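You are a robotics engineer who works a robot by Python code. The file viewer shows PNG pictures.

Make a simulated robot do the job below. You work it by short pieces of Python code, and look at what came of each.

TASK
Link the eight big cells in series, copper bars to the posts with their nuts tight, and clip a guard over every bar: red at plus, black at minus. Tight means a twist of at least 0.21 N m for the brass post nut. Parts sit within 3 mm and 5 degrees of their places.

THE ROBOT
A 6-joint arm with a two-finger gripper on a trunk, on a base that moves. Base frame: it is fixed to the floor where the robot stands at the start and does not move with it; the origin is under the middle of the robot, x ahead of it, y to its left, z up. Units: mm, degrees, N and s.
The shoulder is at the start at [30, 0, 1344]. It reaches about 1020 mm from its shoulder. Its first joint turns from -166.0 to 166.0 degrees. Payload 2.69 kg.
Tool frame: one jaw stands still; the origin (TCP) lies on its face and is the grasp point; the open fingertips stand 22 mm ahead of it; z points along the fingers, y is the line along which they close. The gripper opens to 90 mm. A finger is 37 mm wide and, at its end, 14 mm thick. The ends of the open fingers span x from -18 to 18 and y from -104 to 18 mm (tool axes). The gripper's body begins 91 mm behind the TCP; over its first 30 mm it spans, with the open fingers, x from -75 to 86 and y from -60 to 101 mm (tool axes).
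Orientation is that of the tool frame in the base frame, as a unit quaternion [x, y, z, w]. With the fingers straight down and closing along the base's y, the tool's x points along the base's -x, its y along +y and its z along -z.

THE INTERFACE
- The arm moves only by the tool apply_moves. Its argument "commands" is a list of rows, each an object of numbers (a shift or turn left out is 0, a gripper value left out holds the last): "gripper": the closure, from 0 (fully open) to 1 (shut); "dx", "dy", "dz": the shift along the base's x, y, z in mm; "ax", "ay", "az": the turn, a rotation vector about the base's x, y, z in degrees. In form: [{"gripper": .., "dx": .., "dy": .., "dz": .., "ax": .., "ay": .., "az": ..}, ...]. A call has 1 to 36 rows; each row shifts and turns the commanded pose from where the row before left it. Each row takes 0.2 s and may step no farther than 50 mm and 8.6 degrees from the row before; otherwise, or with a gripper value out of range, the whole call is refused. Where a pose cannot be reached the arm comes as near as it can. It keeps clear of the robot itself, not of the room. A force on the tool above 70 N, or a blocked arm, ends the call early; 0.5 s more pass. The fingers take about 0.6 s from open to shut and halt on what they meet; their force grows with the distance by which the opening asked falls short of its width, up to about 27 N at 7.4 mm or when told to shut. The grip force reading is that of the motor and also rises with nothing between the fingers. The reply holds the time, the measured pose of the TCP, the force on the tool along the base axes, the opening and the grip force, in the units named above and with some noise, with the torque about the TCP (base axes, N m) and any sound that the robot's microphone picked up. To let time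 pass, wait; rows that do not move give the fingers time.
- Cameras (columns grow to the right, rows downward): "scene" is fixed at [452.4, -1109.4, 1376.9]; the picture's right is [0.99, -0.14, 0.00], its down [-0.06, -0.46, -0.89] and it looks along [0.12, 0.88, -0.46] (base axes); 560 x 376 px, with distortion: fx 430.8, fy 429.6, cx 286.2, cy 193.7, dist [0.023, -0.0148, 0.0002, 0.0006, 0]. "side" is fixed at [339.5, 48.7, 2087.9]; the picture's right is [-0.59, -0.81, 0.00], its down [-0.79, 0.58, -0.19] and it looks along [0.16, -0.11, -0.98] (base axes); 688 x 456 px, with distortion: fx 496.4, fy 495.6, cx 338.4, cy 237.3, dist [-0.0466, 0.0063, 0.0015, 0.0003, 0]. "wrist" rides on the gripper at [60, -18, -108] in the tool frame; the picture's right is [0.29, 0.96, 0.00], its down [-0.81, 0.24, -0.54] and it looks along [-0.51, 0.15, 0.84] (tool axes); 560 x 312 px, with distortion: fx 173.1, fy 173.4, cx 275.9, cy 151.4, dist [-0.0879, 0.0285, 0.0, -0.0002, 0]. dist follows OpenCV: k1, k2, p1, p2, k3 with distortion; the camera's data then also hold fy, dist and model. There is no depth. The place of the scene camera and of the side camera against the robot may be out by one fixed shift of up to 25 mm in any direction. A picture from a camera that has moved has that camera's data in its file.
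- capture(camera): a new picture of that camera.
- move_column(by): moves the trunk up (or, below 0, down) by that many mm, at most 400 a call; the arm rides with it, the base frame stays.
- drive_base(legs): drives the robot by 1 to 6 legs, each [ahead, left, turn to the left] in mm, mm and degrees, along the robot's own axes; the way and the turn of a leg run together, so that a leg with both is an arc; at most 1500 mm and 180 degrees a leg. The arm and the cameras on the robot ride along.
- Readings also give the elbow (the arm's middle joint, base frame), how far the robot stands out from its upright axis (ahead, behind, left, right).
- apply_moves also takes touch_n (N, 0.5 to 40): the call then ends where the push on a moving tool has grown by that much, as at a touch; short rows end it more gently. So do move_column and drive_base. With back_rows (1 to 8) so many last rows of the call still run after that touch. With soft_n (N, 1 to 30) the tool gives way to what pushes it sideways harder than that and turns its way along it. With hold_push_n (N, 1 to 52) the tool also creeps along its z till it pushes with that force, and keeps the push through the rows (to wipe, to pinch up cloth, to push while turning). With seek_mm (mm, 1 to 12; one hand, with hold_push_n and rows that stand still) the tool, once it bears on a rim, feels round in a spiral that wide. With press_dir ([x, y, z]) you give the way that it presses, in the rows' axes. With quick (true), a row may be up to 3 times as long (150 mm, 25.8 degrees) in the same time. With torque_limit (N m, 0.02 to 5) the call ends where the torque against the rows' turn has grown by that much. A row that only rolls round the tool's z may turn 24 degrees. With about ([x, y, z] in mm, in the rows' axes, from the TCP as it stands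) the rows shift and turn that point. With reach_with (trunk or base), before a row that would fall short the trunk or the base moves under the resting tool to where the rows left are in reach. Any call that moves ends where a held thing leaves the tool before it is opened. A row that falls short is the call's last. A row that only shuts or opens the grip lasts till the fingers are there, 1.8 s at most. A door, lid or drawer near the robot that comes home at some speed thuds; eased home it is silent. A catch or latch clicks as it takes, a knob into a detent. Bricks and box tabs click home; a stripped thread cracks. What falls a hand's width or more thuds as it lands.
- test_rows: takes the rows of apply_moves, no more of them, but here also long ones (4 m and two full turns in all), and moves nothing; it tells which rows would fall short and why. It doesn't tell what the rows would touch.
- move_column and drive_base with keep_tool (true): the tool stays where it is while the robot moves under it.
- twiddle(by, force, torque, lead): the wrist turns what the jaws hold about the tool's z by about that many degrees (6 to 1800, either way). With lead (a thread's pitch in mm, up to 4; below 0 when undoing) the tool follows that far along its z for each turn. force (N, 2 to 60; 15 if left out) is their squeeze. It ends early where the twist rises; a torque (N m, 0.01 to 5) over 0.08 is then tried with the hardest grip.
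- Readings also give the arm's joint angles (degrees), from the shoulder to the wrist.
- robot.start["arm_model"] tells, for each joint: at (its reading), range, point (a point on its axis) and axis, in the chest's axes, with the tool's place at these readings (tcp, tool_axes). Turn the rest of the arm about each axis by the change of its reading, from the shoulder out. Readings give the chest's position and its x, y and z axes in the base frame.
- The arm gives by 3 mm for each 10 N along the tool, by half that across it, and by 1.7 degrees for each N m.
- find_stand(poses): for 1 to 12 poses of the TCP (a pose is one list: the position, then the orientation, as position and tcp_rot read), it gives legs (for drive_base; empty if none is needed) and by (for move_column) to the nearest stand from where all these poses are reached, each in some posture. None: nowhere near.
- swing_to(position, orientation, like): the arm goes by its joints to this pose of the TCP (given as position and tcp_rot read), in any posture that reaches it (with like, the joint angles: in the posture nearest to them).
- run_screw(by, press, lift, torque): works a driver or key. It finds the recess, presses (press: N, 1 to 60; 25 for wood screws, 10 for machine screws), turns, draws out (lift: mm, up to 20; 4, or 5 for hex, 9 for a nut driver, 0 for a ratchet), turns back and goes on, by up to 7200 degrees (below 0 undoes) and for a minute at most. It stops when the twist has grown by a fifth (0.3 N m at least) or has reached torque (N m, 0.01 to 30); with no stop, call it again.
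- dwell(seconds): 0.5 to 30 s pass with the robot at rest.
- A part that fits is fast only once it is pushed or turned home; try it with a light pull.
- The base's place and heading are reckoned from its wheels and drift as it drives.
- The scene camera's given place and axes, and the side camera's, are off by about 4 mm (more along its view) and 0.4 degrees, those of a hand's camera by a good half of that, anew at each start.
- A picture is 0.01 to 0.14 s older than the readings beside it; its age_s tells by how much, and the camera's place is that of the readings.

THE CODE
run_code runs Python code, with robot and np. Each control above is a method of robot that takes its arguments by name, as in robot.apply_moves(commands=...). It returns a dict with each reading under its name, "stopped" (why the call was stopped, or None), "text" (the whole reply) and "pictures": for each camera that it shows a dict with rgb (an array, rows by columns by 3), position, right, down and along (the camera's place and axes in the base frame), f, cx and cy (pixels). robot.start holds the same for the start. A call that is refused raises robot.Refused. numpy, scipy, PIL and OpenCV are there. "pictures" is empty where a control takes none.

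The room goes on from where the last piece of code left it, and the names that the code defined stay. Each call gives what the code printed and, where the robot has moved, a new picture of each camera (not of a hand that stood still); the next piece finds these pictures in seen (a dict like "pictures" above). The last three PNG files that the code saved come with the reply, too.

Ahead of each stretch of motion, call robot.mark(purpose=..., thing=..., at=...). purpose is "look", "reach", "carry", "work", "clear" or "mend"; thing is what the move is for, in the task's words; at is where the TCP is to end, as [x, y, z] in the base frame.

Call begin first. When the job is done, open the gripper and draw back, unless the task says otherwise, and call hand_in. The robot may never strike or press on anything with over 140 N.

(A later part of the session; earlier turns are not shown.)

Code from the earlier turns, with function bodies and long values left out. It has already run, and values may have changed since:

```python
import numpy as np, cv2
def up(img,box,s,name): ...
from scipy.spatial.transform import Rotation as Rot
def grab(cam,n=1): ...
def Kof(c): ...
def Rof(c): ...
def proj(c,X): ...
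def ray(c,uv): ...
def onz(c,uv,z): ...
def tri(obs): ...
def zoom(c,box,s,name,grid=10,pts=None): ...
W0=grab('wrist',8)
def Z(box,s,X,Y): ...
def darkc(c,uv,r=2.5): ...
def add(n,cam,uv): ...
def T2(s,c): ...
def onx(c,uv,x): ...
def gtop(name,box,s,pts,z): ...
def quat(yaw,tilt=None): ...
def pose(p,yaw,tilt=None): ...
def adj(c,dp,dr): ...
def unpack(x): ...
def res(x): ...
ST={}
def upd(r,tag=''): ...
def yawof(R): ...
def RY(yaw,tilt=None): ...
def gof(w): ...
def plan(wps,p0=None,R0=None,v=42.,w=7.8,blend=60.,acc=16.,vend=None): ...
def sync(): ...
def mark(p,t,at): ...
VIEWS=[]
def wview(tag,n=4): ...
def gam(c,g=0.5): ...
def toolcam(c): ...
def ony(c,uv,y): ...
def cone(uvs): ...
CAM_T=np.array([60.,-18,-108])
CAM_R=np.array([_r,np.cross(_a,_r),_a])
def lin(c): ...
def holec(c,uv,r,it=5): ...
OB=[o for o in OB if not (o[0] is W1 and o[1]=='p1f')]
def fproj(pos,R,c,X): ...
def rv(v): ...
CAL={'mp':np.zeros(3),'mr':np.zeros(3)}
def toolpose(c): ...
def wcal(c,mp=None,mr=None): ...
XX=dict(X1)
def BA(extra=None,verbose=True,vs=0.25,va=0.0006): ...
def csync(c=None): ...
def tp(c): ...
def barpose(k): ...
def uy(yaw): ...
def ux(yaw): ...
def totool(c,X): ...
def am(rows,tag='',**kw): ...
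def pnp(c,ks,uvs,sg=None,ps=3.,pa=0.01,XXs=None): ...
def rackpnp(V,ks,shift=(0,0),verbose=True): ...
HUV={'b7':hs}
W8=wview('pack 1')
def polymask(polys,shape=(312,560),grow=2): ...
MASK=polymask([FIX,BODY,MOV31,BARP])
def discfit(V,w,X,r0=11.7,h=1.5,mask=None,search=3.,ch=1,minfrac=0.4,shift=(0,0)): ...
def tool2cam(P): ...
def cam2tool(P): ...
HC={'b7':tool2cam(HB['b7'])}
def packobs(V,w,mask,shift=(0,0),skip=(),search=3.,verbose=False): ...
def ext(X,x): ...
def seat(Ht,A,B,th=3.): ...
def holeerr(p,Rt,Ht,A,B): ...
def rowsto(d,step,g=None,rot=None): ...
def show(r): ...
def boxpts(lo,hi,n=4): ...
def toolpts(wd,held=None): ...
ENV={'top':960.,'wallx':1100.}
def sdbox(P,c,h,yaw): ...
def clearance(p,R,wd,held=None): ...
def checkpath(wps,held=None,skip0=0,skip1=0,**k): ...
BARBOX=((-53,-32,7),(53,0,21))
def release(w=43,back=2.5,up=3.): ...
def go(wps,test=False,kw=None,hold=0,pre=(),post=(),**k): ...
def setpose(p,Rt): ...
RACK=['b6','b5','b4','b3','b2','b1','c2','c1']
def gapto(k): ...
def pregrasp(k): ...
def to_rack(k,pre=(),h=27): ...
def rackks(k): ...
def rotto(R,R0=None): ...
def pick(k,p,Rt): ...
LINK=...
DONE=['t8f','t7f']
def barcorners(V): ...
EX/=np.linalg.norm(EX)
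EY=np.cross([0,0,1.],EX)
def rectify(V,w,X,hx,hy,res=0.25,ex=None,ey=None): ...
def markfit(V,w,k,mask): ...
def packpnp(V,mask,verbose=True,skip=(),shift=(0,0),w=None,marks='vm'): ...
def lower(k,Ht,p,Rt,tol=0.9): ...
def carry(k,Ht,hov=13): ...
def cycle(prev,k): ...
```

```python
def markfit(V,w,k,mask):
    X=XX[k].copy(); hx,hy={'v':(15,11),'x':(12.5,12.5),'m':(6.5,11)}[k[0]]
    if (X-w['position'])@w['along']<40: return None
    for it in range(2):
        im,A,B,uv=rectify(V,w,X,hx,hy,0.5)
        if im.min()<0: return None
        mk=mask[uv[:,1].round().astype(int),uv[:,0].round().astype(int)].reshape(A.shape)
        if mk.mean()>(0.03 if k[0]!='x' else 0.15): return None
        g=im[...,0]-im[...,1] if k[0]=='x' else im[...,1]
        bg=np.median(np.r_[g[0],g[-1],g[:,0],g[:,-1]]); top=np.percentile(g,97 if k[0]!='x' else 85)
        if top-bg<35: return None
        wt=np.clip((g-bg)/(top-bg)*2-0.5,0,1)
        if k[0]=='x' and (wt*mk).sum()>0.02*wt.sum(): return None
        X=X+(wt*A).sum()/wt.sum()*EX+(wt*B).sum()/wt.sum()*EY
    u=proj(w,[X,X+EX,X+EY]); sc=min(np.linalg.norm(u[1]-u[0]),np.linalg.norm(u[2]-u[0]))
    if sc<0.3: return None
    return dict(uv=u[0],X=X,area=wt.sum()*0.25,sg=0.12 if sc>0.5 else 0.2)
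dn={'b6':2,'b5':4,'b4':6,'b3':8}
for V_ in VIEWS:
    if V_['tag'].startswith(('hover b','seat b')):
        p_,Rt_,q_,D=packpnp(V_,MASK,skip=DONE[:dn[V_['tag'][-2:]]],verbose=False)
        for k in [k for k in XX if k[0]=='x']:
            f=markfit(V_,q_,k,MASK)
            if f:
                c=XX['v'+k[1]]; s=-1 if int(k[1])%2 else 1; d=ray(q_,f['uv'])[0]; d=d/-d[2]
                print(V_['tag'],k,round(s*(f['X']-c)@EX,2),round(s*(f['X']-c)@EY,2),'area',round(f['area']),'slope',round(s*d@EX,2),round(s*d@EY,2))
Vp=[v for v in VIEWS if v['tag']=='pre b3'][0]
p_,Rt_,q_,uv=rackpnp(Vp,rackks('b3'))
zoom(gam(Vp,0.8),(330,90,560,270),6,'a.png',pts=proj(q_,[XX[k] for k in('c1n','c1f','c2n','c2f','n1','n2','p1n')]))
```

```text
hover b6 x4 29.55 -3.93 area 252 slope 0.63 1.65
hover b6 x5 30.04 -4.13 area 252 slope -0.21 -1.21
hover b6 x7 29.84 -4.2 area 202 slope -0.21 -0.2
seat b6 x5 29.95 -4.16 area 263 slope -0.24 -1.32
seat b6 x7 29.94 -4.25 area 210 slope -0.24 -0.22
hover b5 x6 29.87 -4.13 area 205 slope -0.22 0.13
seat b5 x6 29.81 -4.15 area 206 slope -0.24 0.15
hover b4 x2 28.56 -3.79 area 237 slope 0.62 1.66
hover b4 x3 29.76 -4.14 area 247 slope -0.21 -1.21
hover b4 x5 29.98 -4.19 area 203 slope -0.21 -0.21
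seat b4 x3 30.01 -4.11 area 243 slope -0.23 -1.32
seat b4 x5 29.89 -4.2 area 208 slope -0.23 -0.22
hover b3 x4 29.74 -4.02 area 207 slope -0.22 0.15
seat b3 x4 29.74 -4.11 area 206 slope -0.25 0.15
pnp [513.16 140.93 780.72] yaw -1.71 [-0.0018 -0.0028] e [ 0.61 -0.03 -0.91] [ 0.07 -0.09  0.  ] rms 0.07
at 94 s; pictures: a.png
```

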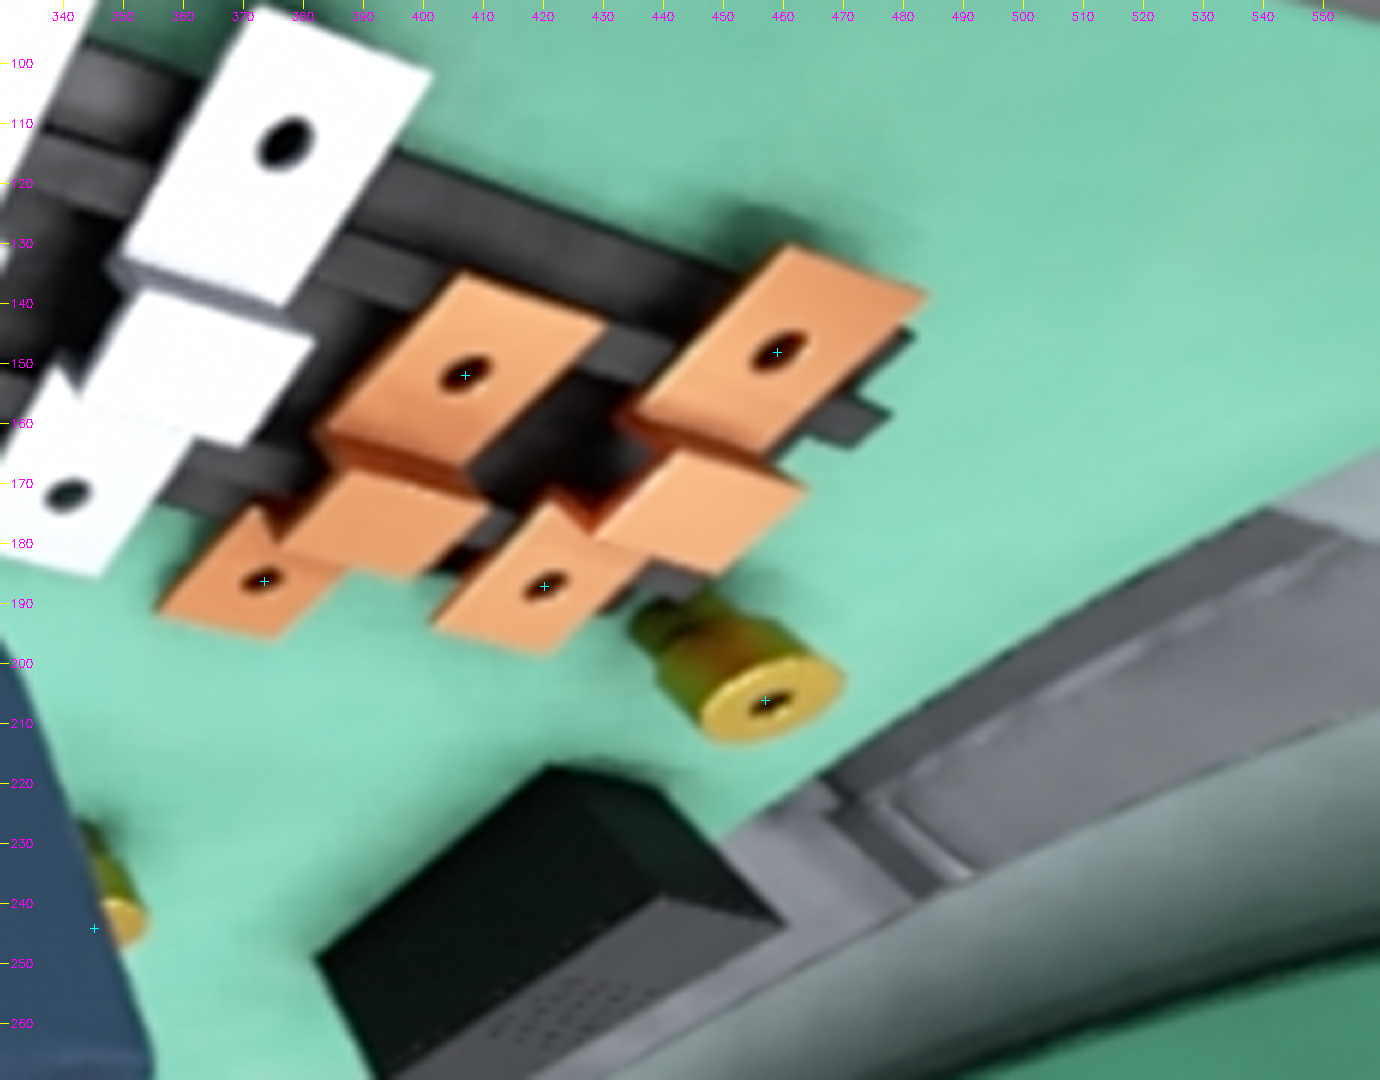

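```python
for i in range(1,9):
    c=(XX['t%dn'%i]+XX['t%df'%i])/2; s=-1 if i%2 else 1; XX['x%d'%i]=np.r_[c[:2],941.1]+s*29.87*EX-s*4.15*EY
packpnp.__defaults__=(True,(),(0,0),None,'vmx')
def rackks(k): 
    i=RACK.index(k); return [a+b for a in RACK[i:i+4] for b in 'nf' if not(a==(RACK+[''])[i+1] and b=='f')]
Ht,e=cycle('b3','b2')
```

```text
t 95.8 p [780.1, -93.9, 968.0] yaw 88.22 zaxis [-0.0014  0.0014] F [0.2, 0.0, -0.8] T [0.01, -0.01, -0.01] w 43.3 0.0 stop  []
   cam tool [778.5  -93.6  969.54] yaw 88.29 [-0.0009 -0.0028]
path 19 {'pack': (54.8, 3), 'posts': (73.3, 10), 'wall': (281.0, 3), 'drum': (120.9, 12)} ['every row is in reach']
t 100.6 p [518.4, 195.9, 779.6] yaw -1.49 zaxis [-0.002  0.   ] F [0.6, -0.3, -0.3] T [0.0, 0.02, -0.01] w 43.3 0.0 stop  []
   rows 19 err [ 2.9  0.9 -1.7] [0.   0.11 0.28]
pnp [515.66 195.98 780.87] yaw -1.37 [ 0.0061 -0.0012] e [-1.13  1.23  0.38] [ 0.08 -0.42  0.04] rms 0.11
t 102.5 p [516.5, 194.0, 753.3] yaw -1.95 zaxis [-0.0041 -0.0039] F [0.5, -0.1, 0.9] T [0.02, -0.04, -0.03] w 43.3 0.2 stop  []
   cam tool [515.37 196.02 754.64] yaw -1.77 [-0.0051 -0.0029]
t 103.8 p [517.6, 191.8, 754.2] yaw -1.95 zaxis [-0.0041 -0.0039] F [0.3, -0.5, 0.8] T [-0.02, -0.01, 0.01] w 31.3 24.4 stop  ['mean force: [0.59, -0.43, 0.63]']
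   cam tool [515.98 191.24 755.46] yaw -1.85 [-0.0043 -0.0048]
pnp [515.32 191.97 755.3 ] yaw -1.88 [ 0.0032 -0.0075] e [-0.66  0.73 -0.17] [-0.15 -0.43 -0.03] rms 0.14
in hand [[36.03, -15.56, 18.02], [-36.56, -15.63, 18.27]] [[265.62, 81.99], [244.72, 163.56]] span 72.59
path 19 {'pack': (47.2, 15), 'posts': (51.1, 9), 'wall': (376.9, 15), 'drum': (121.0, 6)} ['every row is in reach']
t 108.1 p [661.8, -19.9, 980.1] yaw 88.06 zaxis [-0.0058 -0.0056] F [-0.1, 0.5, -0.5] T [0.02, 0.02, -0.02] w 31.3 23.9 stop  []
   rows 19 err [ 1.9 -0.6  0.1] [-0.53  0.34 -0.21]
pnp [661.81 -21.36 978.54] yaw 88.28 [-0.0035 -0.0096] e [ 1.37 -0.08 -0.83] [-0.16 -0.07  0.14] rms 0.14 t1n t2f PR x1 v3 x3 m3
holes - pegs [[0.28, -1.92, 15.07], [0.27, -1.34, 14.09]]
slip px 0.22979736
t 108.6 p [662.9, -18.2, 976.4] yaw 88.06 zaxis [-0.0058 -0.0056] F [1.1, -0.3, -0.9] T [-0.01, 0.04, 0.02] w 31.3 24.1 stop  []
   cam tool [660.38 -18.29 977.08] yaw 88.02 [-0.0037 -0.0062]
pnp [662.34 -19.56 975.83] yaw 88.24 [-0.0032 -0.0095] e [ 1.96 -1.27 -1.26] [-0.19 -0.03  0.22] rms 0.15 t1n t2f PR x1 v3 x3 m3
holes - pegs [[0.79, -0.13, 12.35], [0.83, 0.45, 11.38]]
t 110.7 p [661.3, -18.2, 965.8] yaw 88.22 zaxis [-0.0029 -0.0056] F [0.4, -0.2, 0.5] T [0.04, 0.01, 0.01] w 31.3 24.1 stop stopped in row 7: the force on the tool changed by as much as was asked; the commanded pose now lies on the ro []
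   cam tool [660.99 -18.63 966.39] yaw 88.18 [-0.0031 -0.0044]
pnp [661.6  -19.43 965.02] yaw 88.29 [-0.0019 -0.0077] e [ 0.61 -0.8  -1.37] [-0.19 -0.07  0.12] rms 0.14 t1n t2f PR x1 v3 x3 m3
holes - pegs [[0.1, 0.04, 1.5], [0.09, 0.63, 0.66]]
corners [[248.1999969482422, 48.5], [296.1000061035156, 64.0999984741211], [257.3999938964844, 181.39999389648438], [224.3000030517578, 174.0]]
at 111 s; pictures: scene, wrist, side, a.png, b.png, c.png
```

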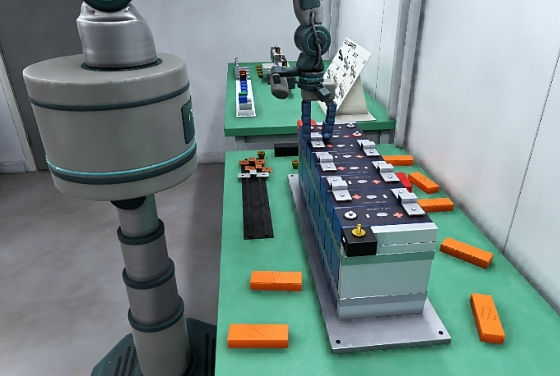

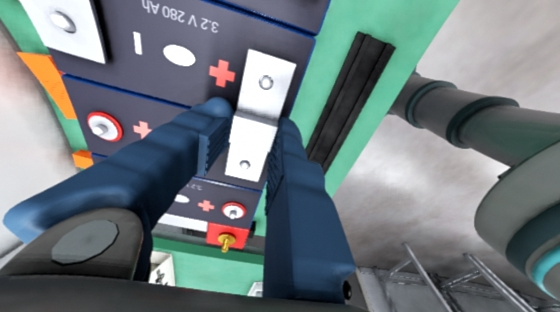

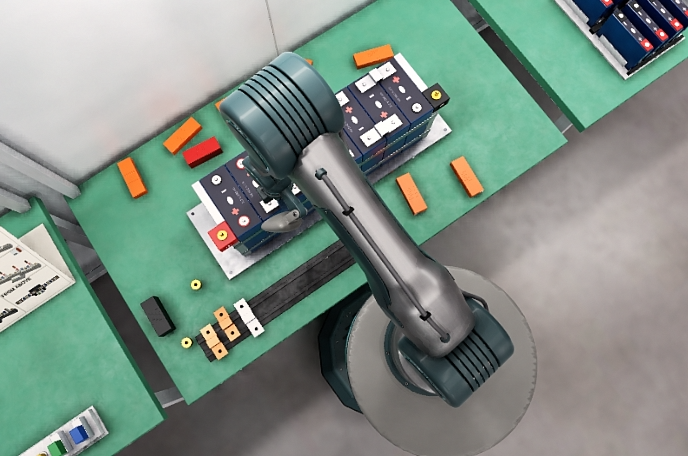

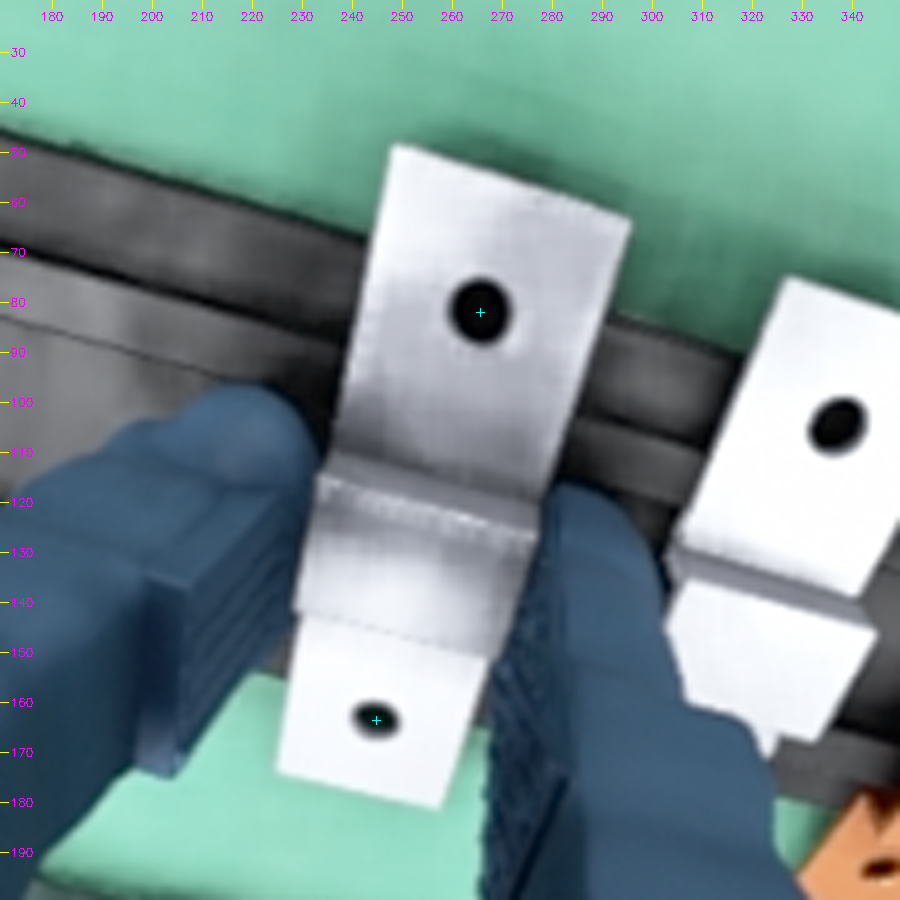

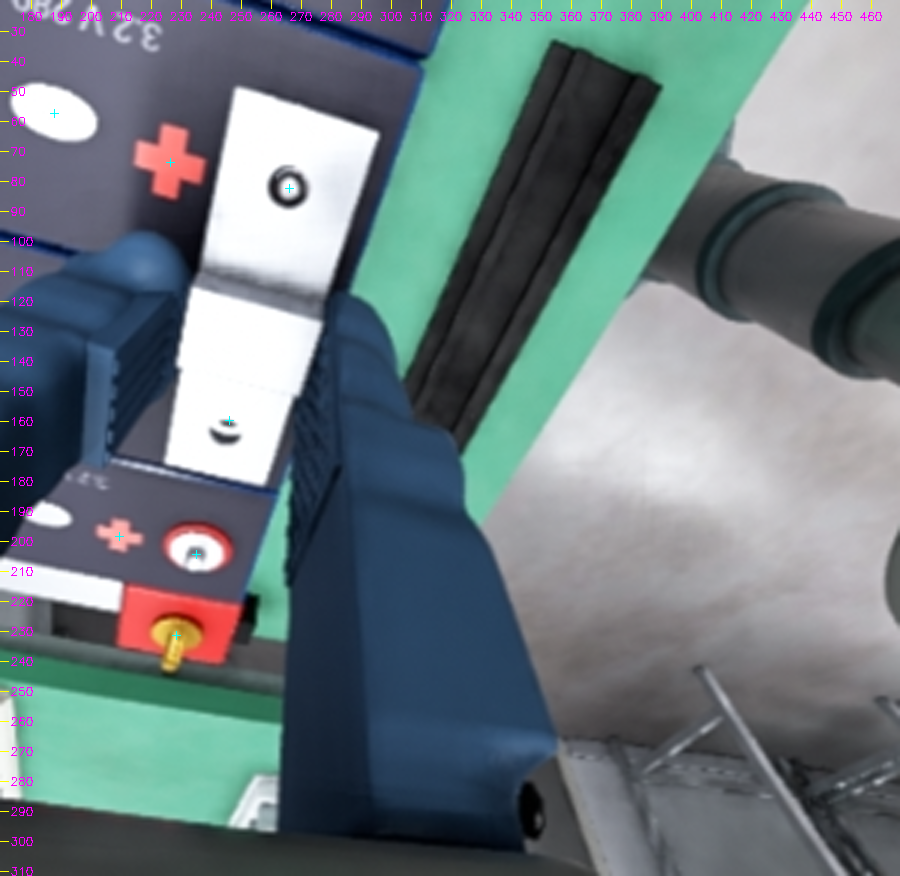

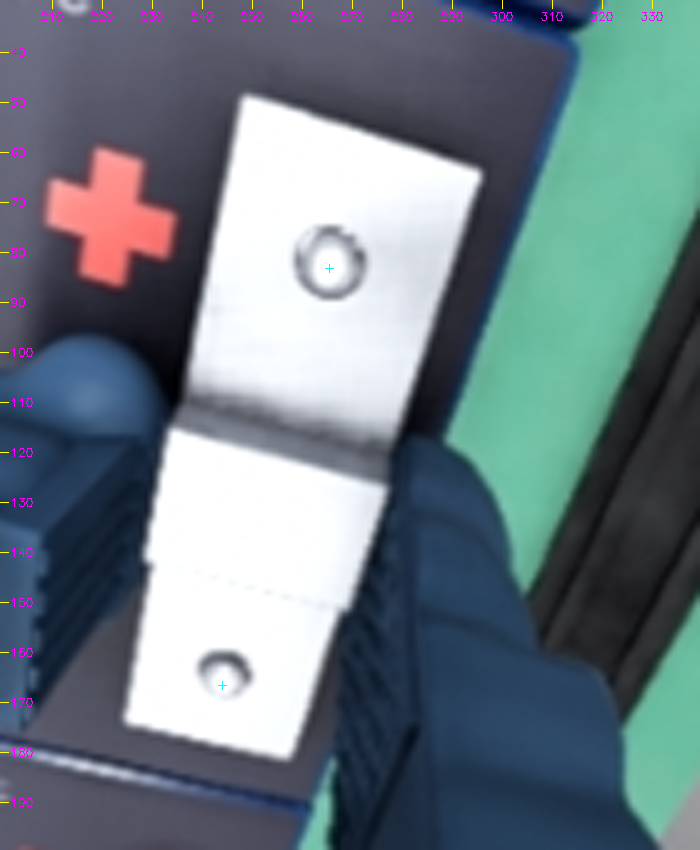

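```python
def addrack(V,ks):
    p_,Rt_,q_,uv=rackpnp(V,ks,verbose=False)
    for k,u in uv.items():
        if not any(o[0] is V and o[1]==k for o in OB): OB.append((V,k,u,0.15 if k[0]=='b' else 0.2))
for V_ in VIEWS:
    if V_['tag'] in('pre b4','pre b3','pre b2'): addrack(V_,rackks(V_['tag'][-2:]))
for V_ in VIEWS:
    if V_['tag'] in('hover b4','hover b2','hover b5'):
        p_,Rt_,q_,D=packpnp(V_,MASK,skip=DONE[:{'b5':4,'b4':6,'b2':10}[V_['tag'][-2:]]],verbose=False)
        for k,f in D.items():
            if k[0] in 'tP': OB.append((V_,k,f['uv'],f['sg']))
old={k:v.copy() for k,v in XX.items()}
BA(extra=ext,vs=0.7,va=0.001,verbose=False)
for k in ['t1n','t1f','t8n','t8f','PR','PB','b1n','b1f','c2n','c2f','c1n','c1f','n1','n2']: print(k,XX[k].round(2),(XX[k]-old[k]).round(2))
def setmarks():
    global EX,EY
    EX=(XX['t1f']-XX['t1n']+XX['t8f']-XX['t8n']); EX[2]=0; EX/=np.linalg.norm(EX); EY=np.cross([0,0,1.],EX)
    for i in range(1,9):
        c=(XX['t%dn'%i]+XX['t%df'%i])/2; s=-1 if i%2 else 1
        XX['v%d'%i]=c-[0,0,3.85]; XX['x%d'%i]=c-[0,0,4.65]+s*29.87*EX-s*4.15*EY; XX['m%d'%i]=c-[0,0,4.65]-s*28.2*EX
setmarks()
def wtool():
    q=dict(W0); q['position']=CAM_T+CAL['mp']; q['right'],q['down'],q['along']=CAM_R@rv(CAL['mr']).T; return q
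def inhand(V,hs,L,nw=(0,0,1.)):
    q=wtool(); d=ray(q,hs); n=toolpose(V)[1].T@np.array(nw); P=d/np.abs(d@n)[:,None]; s=L/np.linalg.norm(P[0]-P[1]); return q['position']+s*P
for k in HUV: print(k,inhand([v for v in VIEWS if v['tag']=='grip '+k][0],HUV[k],71.8).round(2).tolist())
print(np.linalg.norm(XX['PR']-XX['t1n']),np.linalg.norm(XX['PB']-XX['t8n']),np.linalg.norm(XX['c1n']-XX['c1f']),np.linalg.norm(XX['c2n']-XX['c2f']))
```

```text
cost 46.6 mount [0.46 2.44 1.41] [0.54 0.37 0.93] [-0.11  0.03  0.01] shift [ -3.1  14.4 -12. ]
   side 41 rms 0.07 max 0.2
   scene 40 rms 0.1 max 0.4
   over b7 high 20 rms 0.08 max 0.22
   afterdrive 19 rms 0.12 max 0.28
   pre b7 13 rms 0.07 max 0.18
   pack 1 12 rms 0.08 max 0.26
   down b7 8 rms 0.06 max 0.12
   down b7 2 8 rms 0.06 max 0.14
   down b7 3 8 rms 0.04 max 0.11
   grip b7 8 rms 0.05 max 0.11
   pre b4 7 rms 0.05 max 0.1
   pre b3 7 rms 0.05 max 0.1
   pre b2 7 rms 0.05 max 0.1
   hover b5 5 rms 0.05 max 0.09
   hover b4 4 rms 0.08 max 0.14
   hover b2 3 rms 0.03 max 0.06
t1n [679.54  87.95 946.15] [-0.75  0.23  0.41]
t1f [802.4   84.25 946.2 ] [-0.74  0.1   0.4 ]
t8n [ 664.23 -415.55  946.18] [-0.61  0.02  0.42]
t8f [ 787.05 -419.    946.2 ] [-0.57  0.04  0.43]
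PR [681.4  147.89 945.71] [-0.91  0.45  1.09]
PB [ 662.66 -475.25  946.94] [-0.58 -0.02  0.4 ]
b1n [479.85 231.97 737.35] [-0.75  0.13  0.05]
b1f [551.75 229.74 737.36] [-0.71 -0.07  0.07]
c2n [508.62 289.19 736.6 ] [-0.73  0.01 -0.02]
c2f [567.54 287.74 728.97] [-0.81  0.1  -0.62]
c1n [488.5  342.6  737.73] [-0.84  0.02  0.12]
c1f [548.49 340.9  737.55] [-0.69 -0.02  0.11]
n1 [558.04 399.87 748.06] [-0.77  0.03  0.03]
n2 [671.71 295.68 748.2 ] [-0.71  0.07  0.06]
b7 [[36.81, -15.66, 17.41], [-34.99, -15.55, 17.6]]
b6 [[36.24, -15.67, 17.76], [-35.56, -15.57, 17.34]]
b5 [[36.49, -15.61, 18.04], [-35.3, -15.6, 17.44]]
b4 [[36.32, -15.64, 17.56], [-35.48, -15.63, 17.32]]
b3 [[36.5, -15.52, 17.82], [-35.3, -15.63, 17.35]]
b2 [[36.82, -15.53, 17.42], [-34.98, -15.56, 17.12]]
59.969184667012335 59.72287245354103 60.01483292400037 59.43536578370317
at 111 s; pictures: none, as the robot has not moved
```

```python
def pick(k,p,Rt):
    pg,yw,cl=pregrasp(k); setpose(p,Rt); d=pg-p
    rot=rotto(RY(yw)); rot=np.where(np.abs(rot)>0.3,rot,0)
    r=am(rowsto([d[0],d[1],-5],6,rot=rot)+rowsto([0,0,d[2]+5+4],5)+rowsto([0,0,-4.3],1.5),touch_n=4)
    if abs(ST['cp'][2]-pg[2])>2.5: print('NOT DOWN'); return None
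    y=-uy(yw)*(cl-1.0); up=0.3 if r['stopped'] else 0.
    r=am([dict(gripper=gof(37),dx=y[0]*.6,dy=y[1]*.6,dz=up),dict(gripper=gof(32),dx=y[0]*.4,dy=y[1]*.4),dict(gripper=gof(22)),dict(gripper=gof(22))])
    V=wview('grip '+k); L=71.8 if k[0]=='b' else 60.
    hs=[holec(V,proj(wtool(),[x,-15.6,17.5])[0],7.8)[0] for x in (L/2+.4,-L/2+.4)]
    Ht=inhand(V,hs,L); print('in hand',Ht.round(2).tolist(),np.round(hs,2).tolist()); HUV[k]=hs; HC[k]=tool2cam(Ht)
    zoom(gam(V,0.7),(170,20,350,200),5,'a.png',pts=hs)
    return Ht
ENV['bias']=np.array([0.6,-1.2,-0.8])
Ht,e=cycle('b2','b1')
```

```text
t 112.1 p [658.9, -18.7, 969.1] yaw 88.22 zaxis [-0.0043 -0.0042] F [0.2, 0.4, -0.2] T [-0.03, 0.01, 0.0] w 43.0 0.1 stop  []
   cam tool [657.41 -17.6  970.14] yaw 88.21 [-0.0053 -0.004 ]
path 19 {'pack': (55.9, 3), 'posts': (55.9, 9), 'wall': (386.7, 3), 'drum': (150.7, 11)} ['every row is in reach']
t 116.4 p [517.0, 249.0, 779.3] yaw -1.83 zaxis [0. 0.] F [0.2, -0.4, -0.1] T [-0.03, -0.01, 0.02] w 43.0 0.2 stop  []
   rows 19 err [ 0.6 -0.8 -2.1] [ 0.    0.   -0.06]
pnp [514.98 249.46 779.94] yaw -1.77 [ 0.0013 -0.002 ] e [-0.88 -0.06  0.01] [-0.03 -0.12  0.06] rms 0.07
t 118.3 p [517.7, 249.9, 755.5] yaw -1.83 zaxis [0. 0.] F [0.3, 0.2, 0.0] T [0.0, 0.02, 0.04] w 43.0 0.1 stop  []
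   cam tool [516.39 251.22 754.16] yaw -1.85 [-0.0005 -0.0003]
t 119.6 p [517.6, 247.9, 754.6] yaw -1.83 zaxis [-0.002 -0.002] F [-0.1, 0.6, 0.8] T [-0.02, -0.03, 0.0] w 31.2 24.0 stop  ['mean force: [-0.64, 0.59, 1.45]']
   cam tool [516.2  247.18 754.99] yaw -1.79 [-0.0013 -0.0022]
in hand [[36.52, -15.55, 17.26], [-35.28, -15.67, 17.17]] [[265.47, 82.46], [244.54, 163.76]]
path 20 {'pack': (47.0, 16), 'posts': (44.3, 14), 'wall': (260.4, 16), 'drum': (153.9, 7)} ['every row is in reach']
t 124.0 p [788.2, 48.8, 976.3] yaw 88.22 zaxis [-0.0028  0.    ] F [0.2, 0.4, 0.1] T [0.01, 0.0, -0.01] w 31.2 24.7 stop  []
   rows 20 err [ 3.1 -1.7 -3.2] [ 0.04  0.16 -0.08]
pnp [788.08  49.51 977.6 ] yaw 88.24 [-0.002   0.0001] e [ 0.43 -0.46 -0.37] [-0.03 -0.   -0.08] rms 0.07 t1n v2 x2 m2
holes - pegs [[2.33, 0.29, 14.15], [2.38, 0.04, 14.2]]
slip px 0.7752228
t 124.9 p [784.7, 50.2, 975.5] yaw 88.22 zaxis [-0.0042  0.0015] F [0.6, -0.4, 0.2] T [-0.01, -0.01, 0.01] w 31.2 24.1 stop  []
   cam tool [785.55  51.01 975.92] yaw 88.17 [-0.0025 -0.0003]
pnp [785.43  49.73 975.71] yaw 88.16 [-0.0027 -0.0006] e [-0.13 -1.29 -0.21] [-0.01  0.01 -0.02] rms 0.08 t1n v2 x2 m2
holes - pegs [[-0.39, 0.48, 12.28], [-0.22, 0.22, 12.28]]
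t 127.2 p [786.5, 49.4, 966.6] yaw 88.22 zaxis [-0.0028  0.    ] F [0.1, 0.8, -0.3] T [0.02, -0.02, -0.01] w 31.2 24.0 stop stopped in row 8: the force on the tool changed by as much as was asked; the commanded pose now lies on the ro []
   cam tool [785.48  49.57 966.76] yaw 88.23 [-0.0026  0.0004]
pnp [785.2   49.05 965.83] yaw 88.18 [-0.0024 -0.0004] e [-0.28 -0.52 -0.94] [-0.04 -0.01 -0.05] rms 0.09 t1n v2 x2 m2
holes - pegs [[-0.6, -0.19, 2.39], [-0.46, -0.45, 2.4]]
corners [[248.1999969482422, 48.79999923706055], [295.8999938964844, 64.4000015258789], [257.3999938964844, 181.5], [224.1999969482422, 174.1999969482422]]
at 127 s; pictures: scene, wrist, side, a.png, b.png, c.png
```

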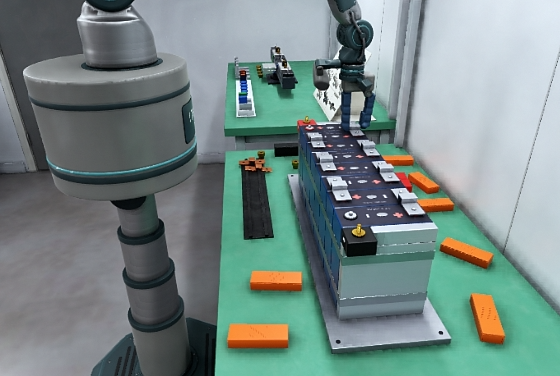

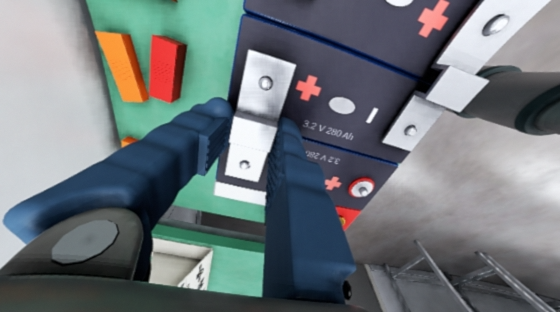

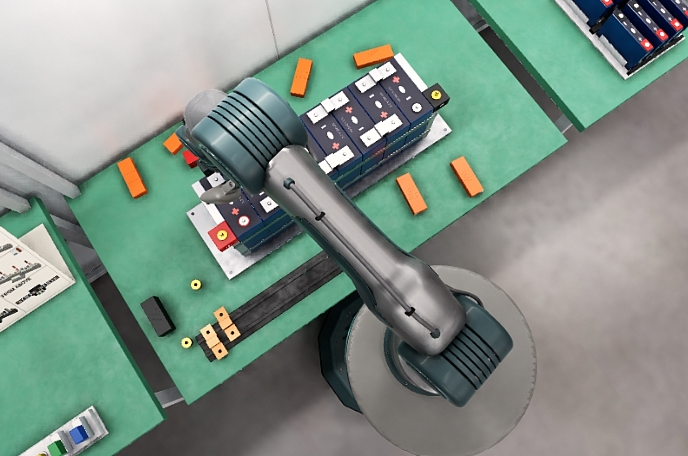

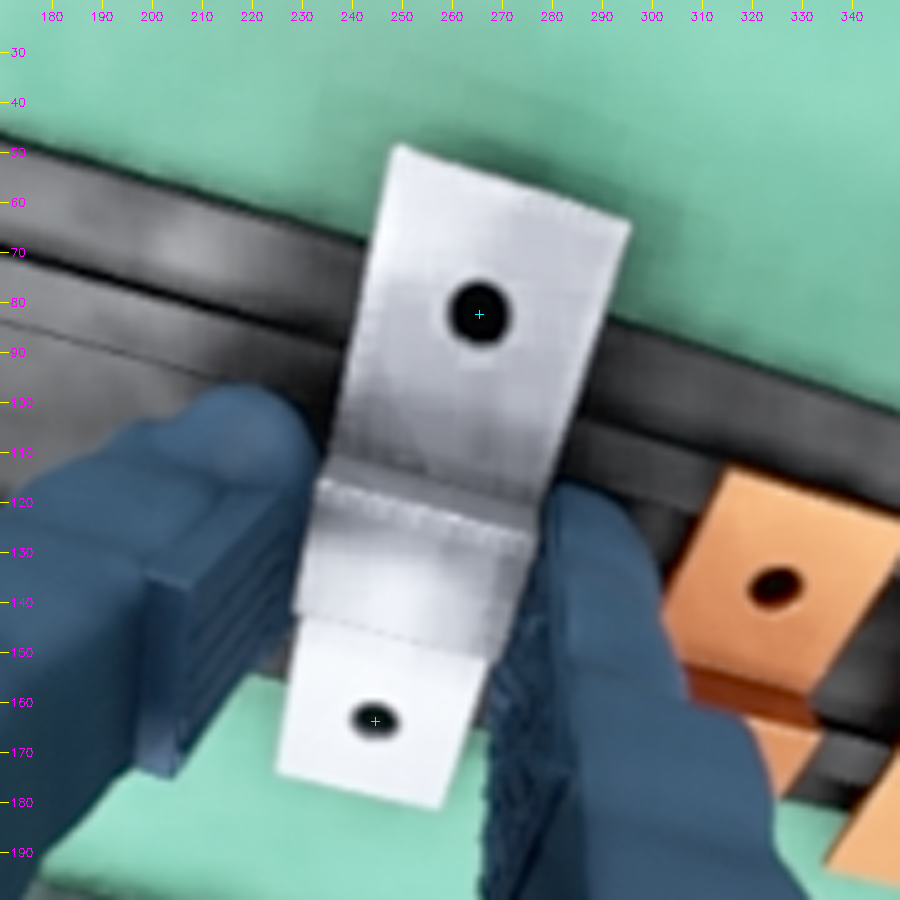

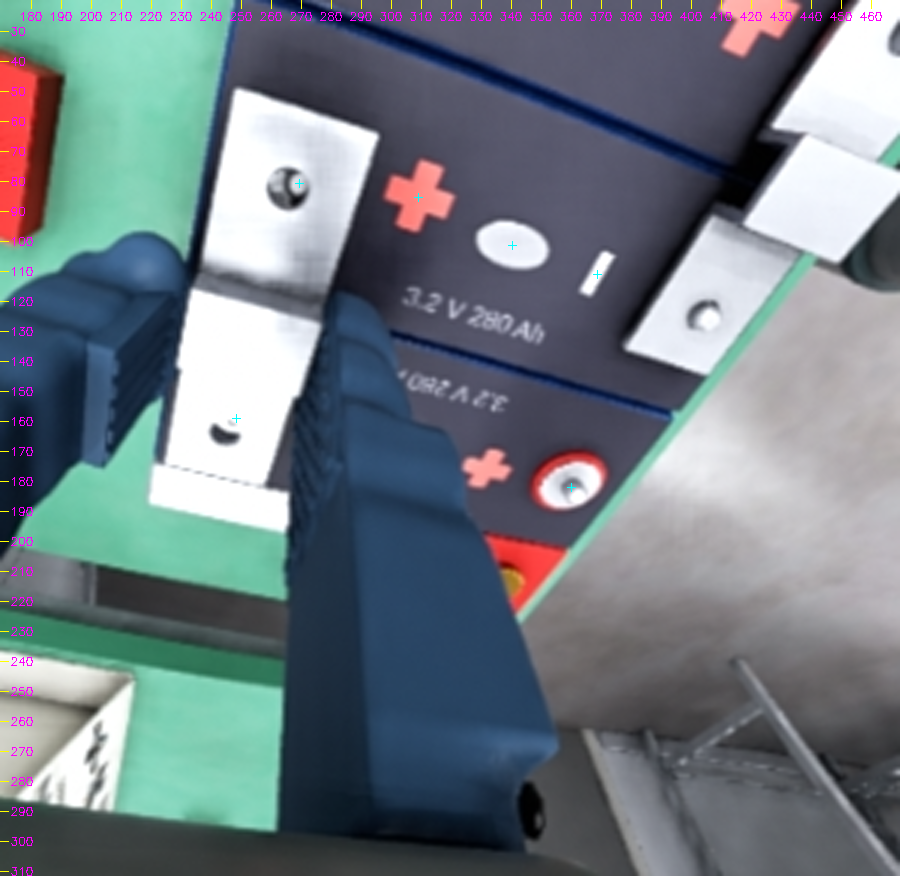

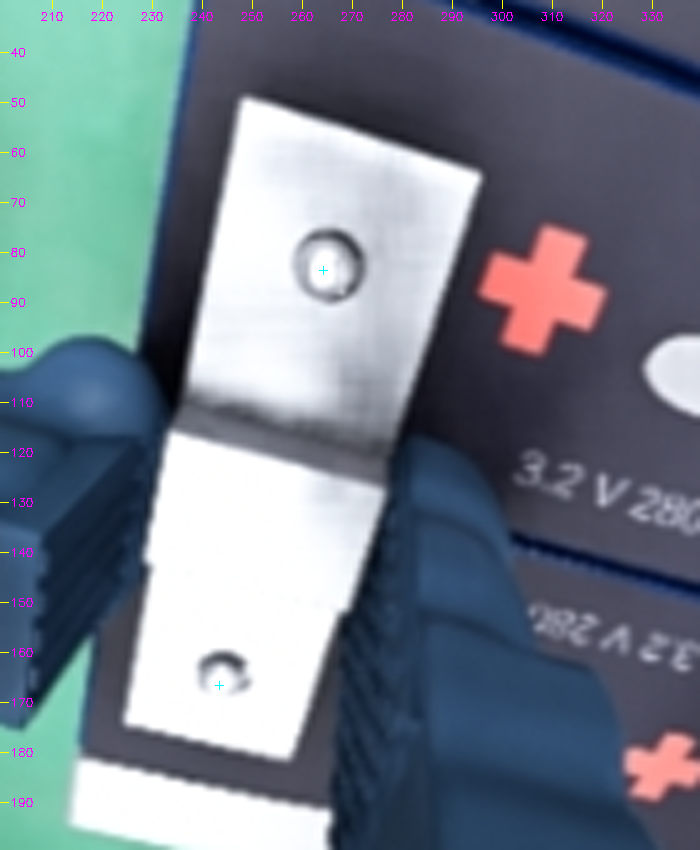

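```python
DONE.extend(LINK['b1'])
p_,Rt_,q_,D=packpnp(W8,MASK,verbose=False)
for h in (16,18,20,22): print(h,proj(q_,XX['PB']+[0,0,h]).round(1))
def barframe(a,b):
    ex=(b-a)/np.linalg.norm(b-a); ey=np.cross([0,0,1.],ex); ey/=np.linalg.norm(ey); return (a+b)/2,np.c_[ex,ey,np.cross(ex,ey)]
cb,Rb=barframe(XX['c2n'],XX['c2f']); print(cb,np.degrees(np.arcsin(Rb[2,0])))
ROLL=9.
Rg=Rot.from_matrix(Rb)*Rot.from_euler('x',ROLL,degrees=True)*RY(0)
edge=cb+Rb@[0,16,10.5]
pg=edge-Rg.apply([0,0.4,12.1])+2.6*Rb[:,1]; print(pg,Rg.as_matrix().round(3))
mark('clear','link bar',ST['cp']+[-3,0,3]); am(release(w=41))
p0=ST['cp'].copy()
wp=[(p0+[-5,0,65],None),((600,235,1040),RY(35)),(pg+[0,0,130],Rg),(pg+[0,0,27],Rg)]; bl=[45,110,80]
m,t=checkpath(wp,skip0=3,blend=bl); assert m>10 and 'every row' in t
mark('reach','copper bar',pg); go(wp,blend=bl)
V=wview('pre c2'); p,Rt,q,uv=rackpnp(V,['c2n','c2f','c1n','c1f'])
print(((np.array([XX['c2n'],XX['c2f']])-p)@Rt).round(2),p-pg)
zoom(gam(V,0.7),(150,10,420,220),5,'a.png',pts=list(uv.values()))
C=grab('scene',4); zoom(gam(C,0.7),(225,110,305,190),12,'b.png')
```

```text
16 [[357.2  27.3]]
18 [[358.1  27.1]]
20 [[359.1  26.8]]
22 [[360.   26.6]]
[538.08020641 288.46588827 732.78878911] -7.37456551007386
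[541.35442988 304.70229915 754.9920523 ] [[-0.991  0.044 -0.123]
 [ 0.024  0.987  0.16 ]
 [ 0.128  0.155 -0.98 ]]
t 128.4 p [783.0, 50.0, 968.0] yaw 88.22 zaxis [-0.0042  0.0015] F [0.4, -1.4, 0.3] T [-0.01, -0.02, 0.02] w 41.2 0.1 stop  []
   cam tool [782.34  50.53 968.63] yaw 88.17 [-0.0026 -0.0002]
path 19 {'pack': (52.5, 3), 'posts': (33.7, 9), 'wall': (275.9, 3), 'drum': (219.0, 12)} ['every row is in reach']
t 133.1 p [542.0, 305.3, 781.9] yaw -1.27 zaxis [-0.1228  0.1572] F [-0.7, -0.1, 0.2] T [0.03, -0.01, -0.01] w 41.2 0.1 stop  []
   rows 19 err [ 0.6  0.6 -0.1] [-0.12 -0.03  0.15]
pnp [533.92 296.11 783.66] yaw 3.99 [-0.0366  0.409 ] e [-7.37 -9.63  2.24] [15.58 -6.54  4.19] rms 5.33
[[ 25.31 -24.1   41.01]
 [-33.44 -32.08  45.21]] [-7.43465417 -8.59439826 28.67107493]
at 133 s; pictures: scene, wrist, side, a.png, b.png
```

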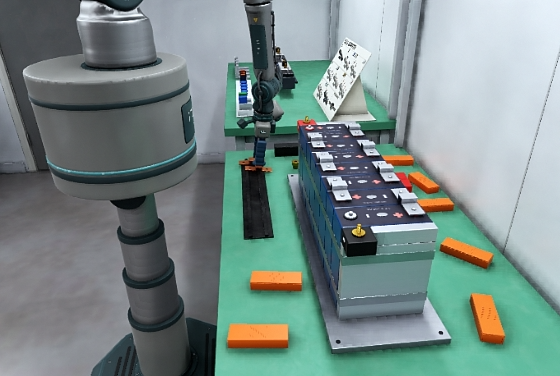

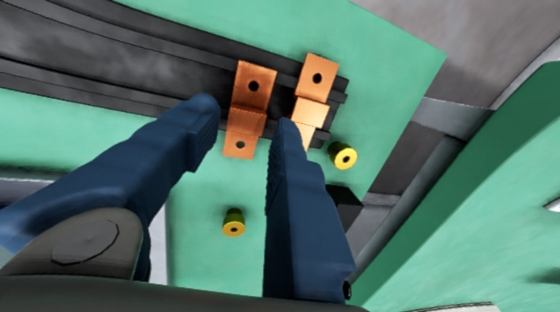

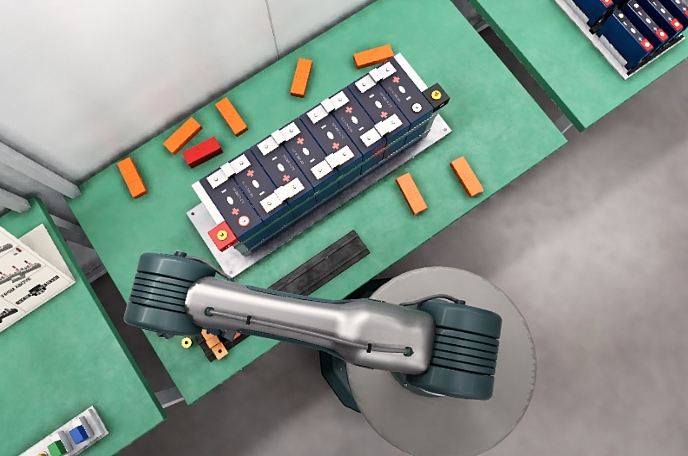

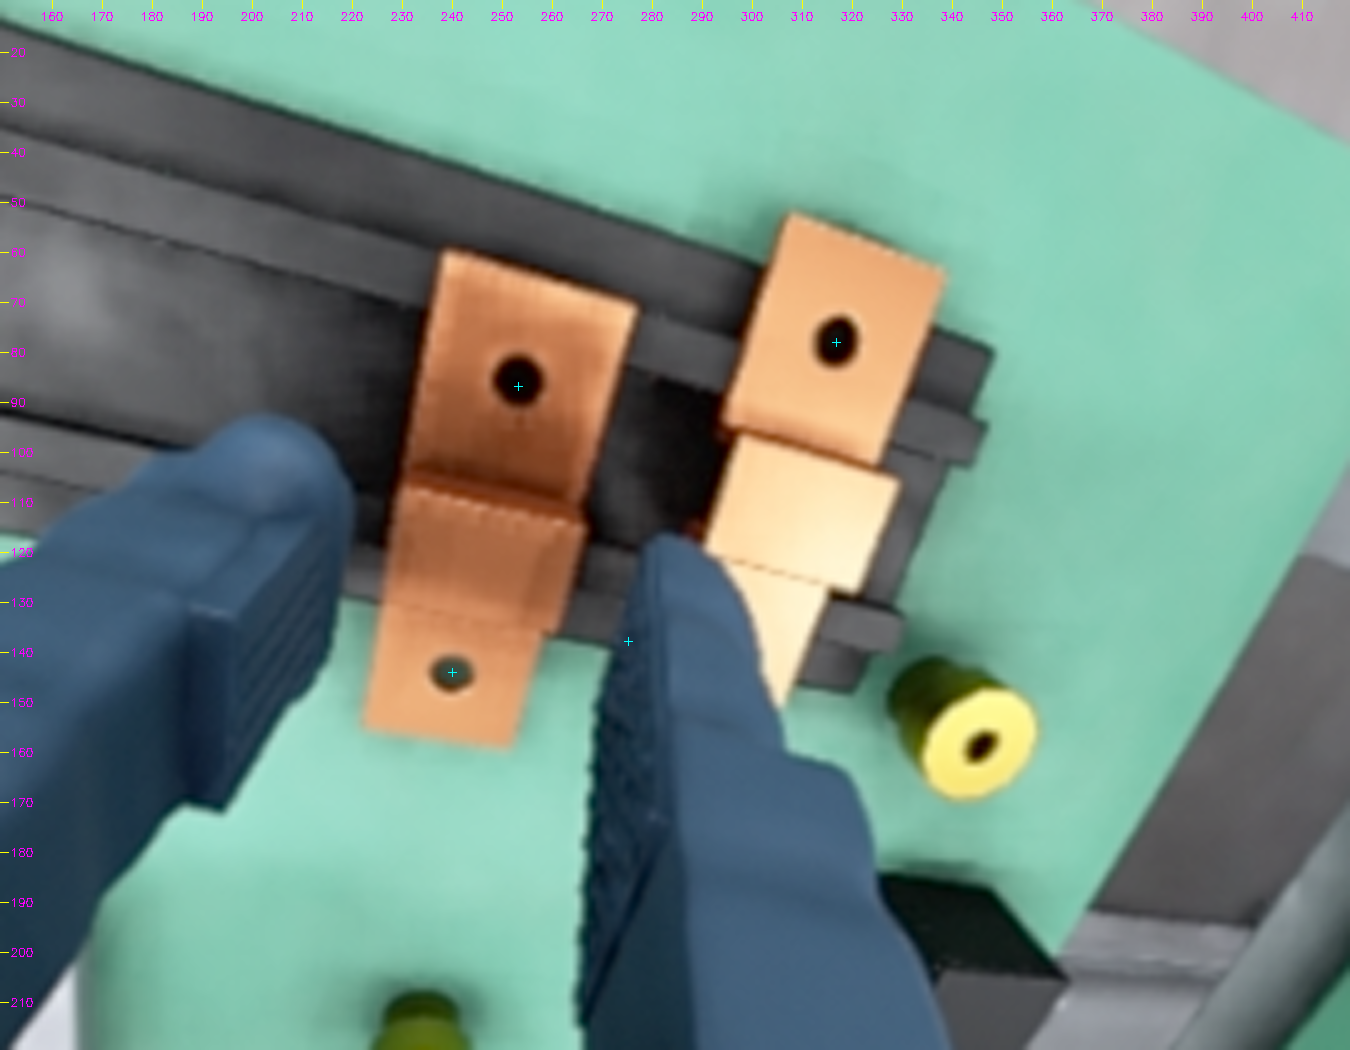

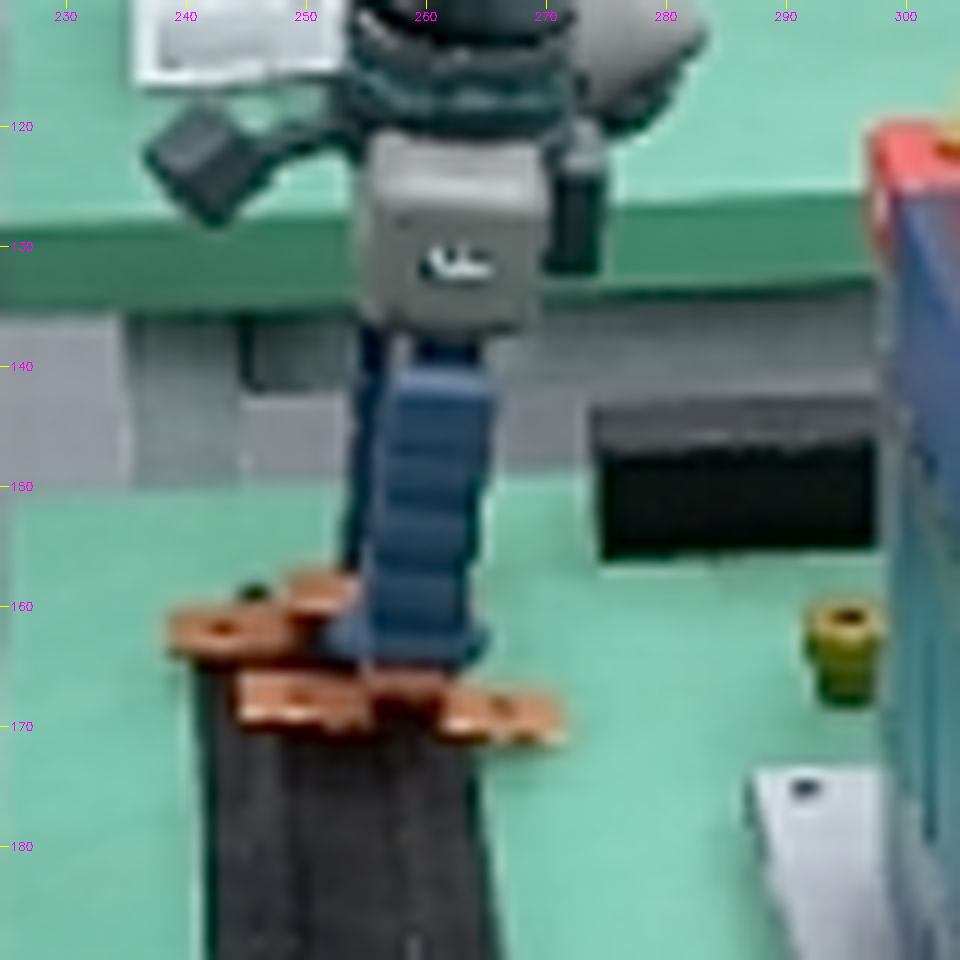

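```python
def holefit(V,w,X,r0=4.4,ch=0,search=3.5):
    N=dict(V); N['rgbf']=255-V['rgbf']; return discfit(N,w,X,r0=r0,h=0,search=search,ch=ch)
def pnp_holes(V,ks,ps=1.2,pa=0.0015,w=None):
    w=w or wcal(V)
    for it in range(2):
        D={k:(holefit(V,w,XX[k]) if k[0]!='n' else discfit(V,w,XX[k],r0=NUTR,h=0,ch=0)) for k in ks}; D={k:f for k,f in D.items() if f}
        p,Rt,w,e,rms=pnp(V,list(D),[f['uv'] for f in D.values()],ps=ps,pa=pa)
    print('pnp',p.round(2),'e',e[:3].round(2),np.degrees(e[3:]).round(2),'rms %.2f'%rms,{k:(round(float(f['b']),2),round(float(f['inl']),2),(f['uv']-proj(w,XX[k])[0]).round(2).tolist()) for k,f in D.items()})
    return p,Rt,w,D
NUTR=14.
Vc2=V
p,Rt,q,D=pnp_holes(V,['c2n','c2f','c1n'])
print(((np.array([XX['c2n'],XX['c2f']])-p)@Rt).round(2),p-pg, rotto(Rg,Rot.from_matrix(Rt)))
mod=[cb+Rb@[a,b,c] for a,c in((-47,0),(47,0),(-11,10.5),(11,10.5)) for b in(-16,16)]
th=np.linspace(0,6.28,12); ring=lambda k,r:[XX[k]+[r*np.cos(t),r*np.sin(t),0] for t in th]
zoom(gam(V,0.7),(200,40,380,250),6,'a.png',pts=proj(q,mod+[XX['n1'],XX['n2']]+ring('n1',14)+ring('n2',14)))
```

```text
pnp [540.36 306.07 782.06] e [-0.93  0.33  0.63] [0.02 0.05 0.07] rms 0.22 {'c2n': (-0.18, 0.9, [0.18, -0.36]), 'c2f': (-0.21, 0.84, [-0.02, 0.22]), 'c1n': (-0.15, 0.94, [-0.18, 0.19])}
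[[ 25.17 -24.89  45.89]
 [-34.26 -25.04  45.73]] [-0.99309252  1.37147558 27.06545301] [ 0.18156832 -0.1266101  -0.19196565]
at 133 s; pictures: a.png
```

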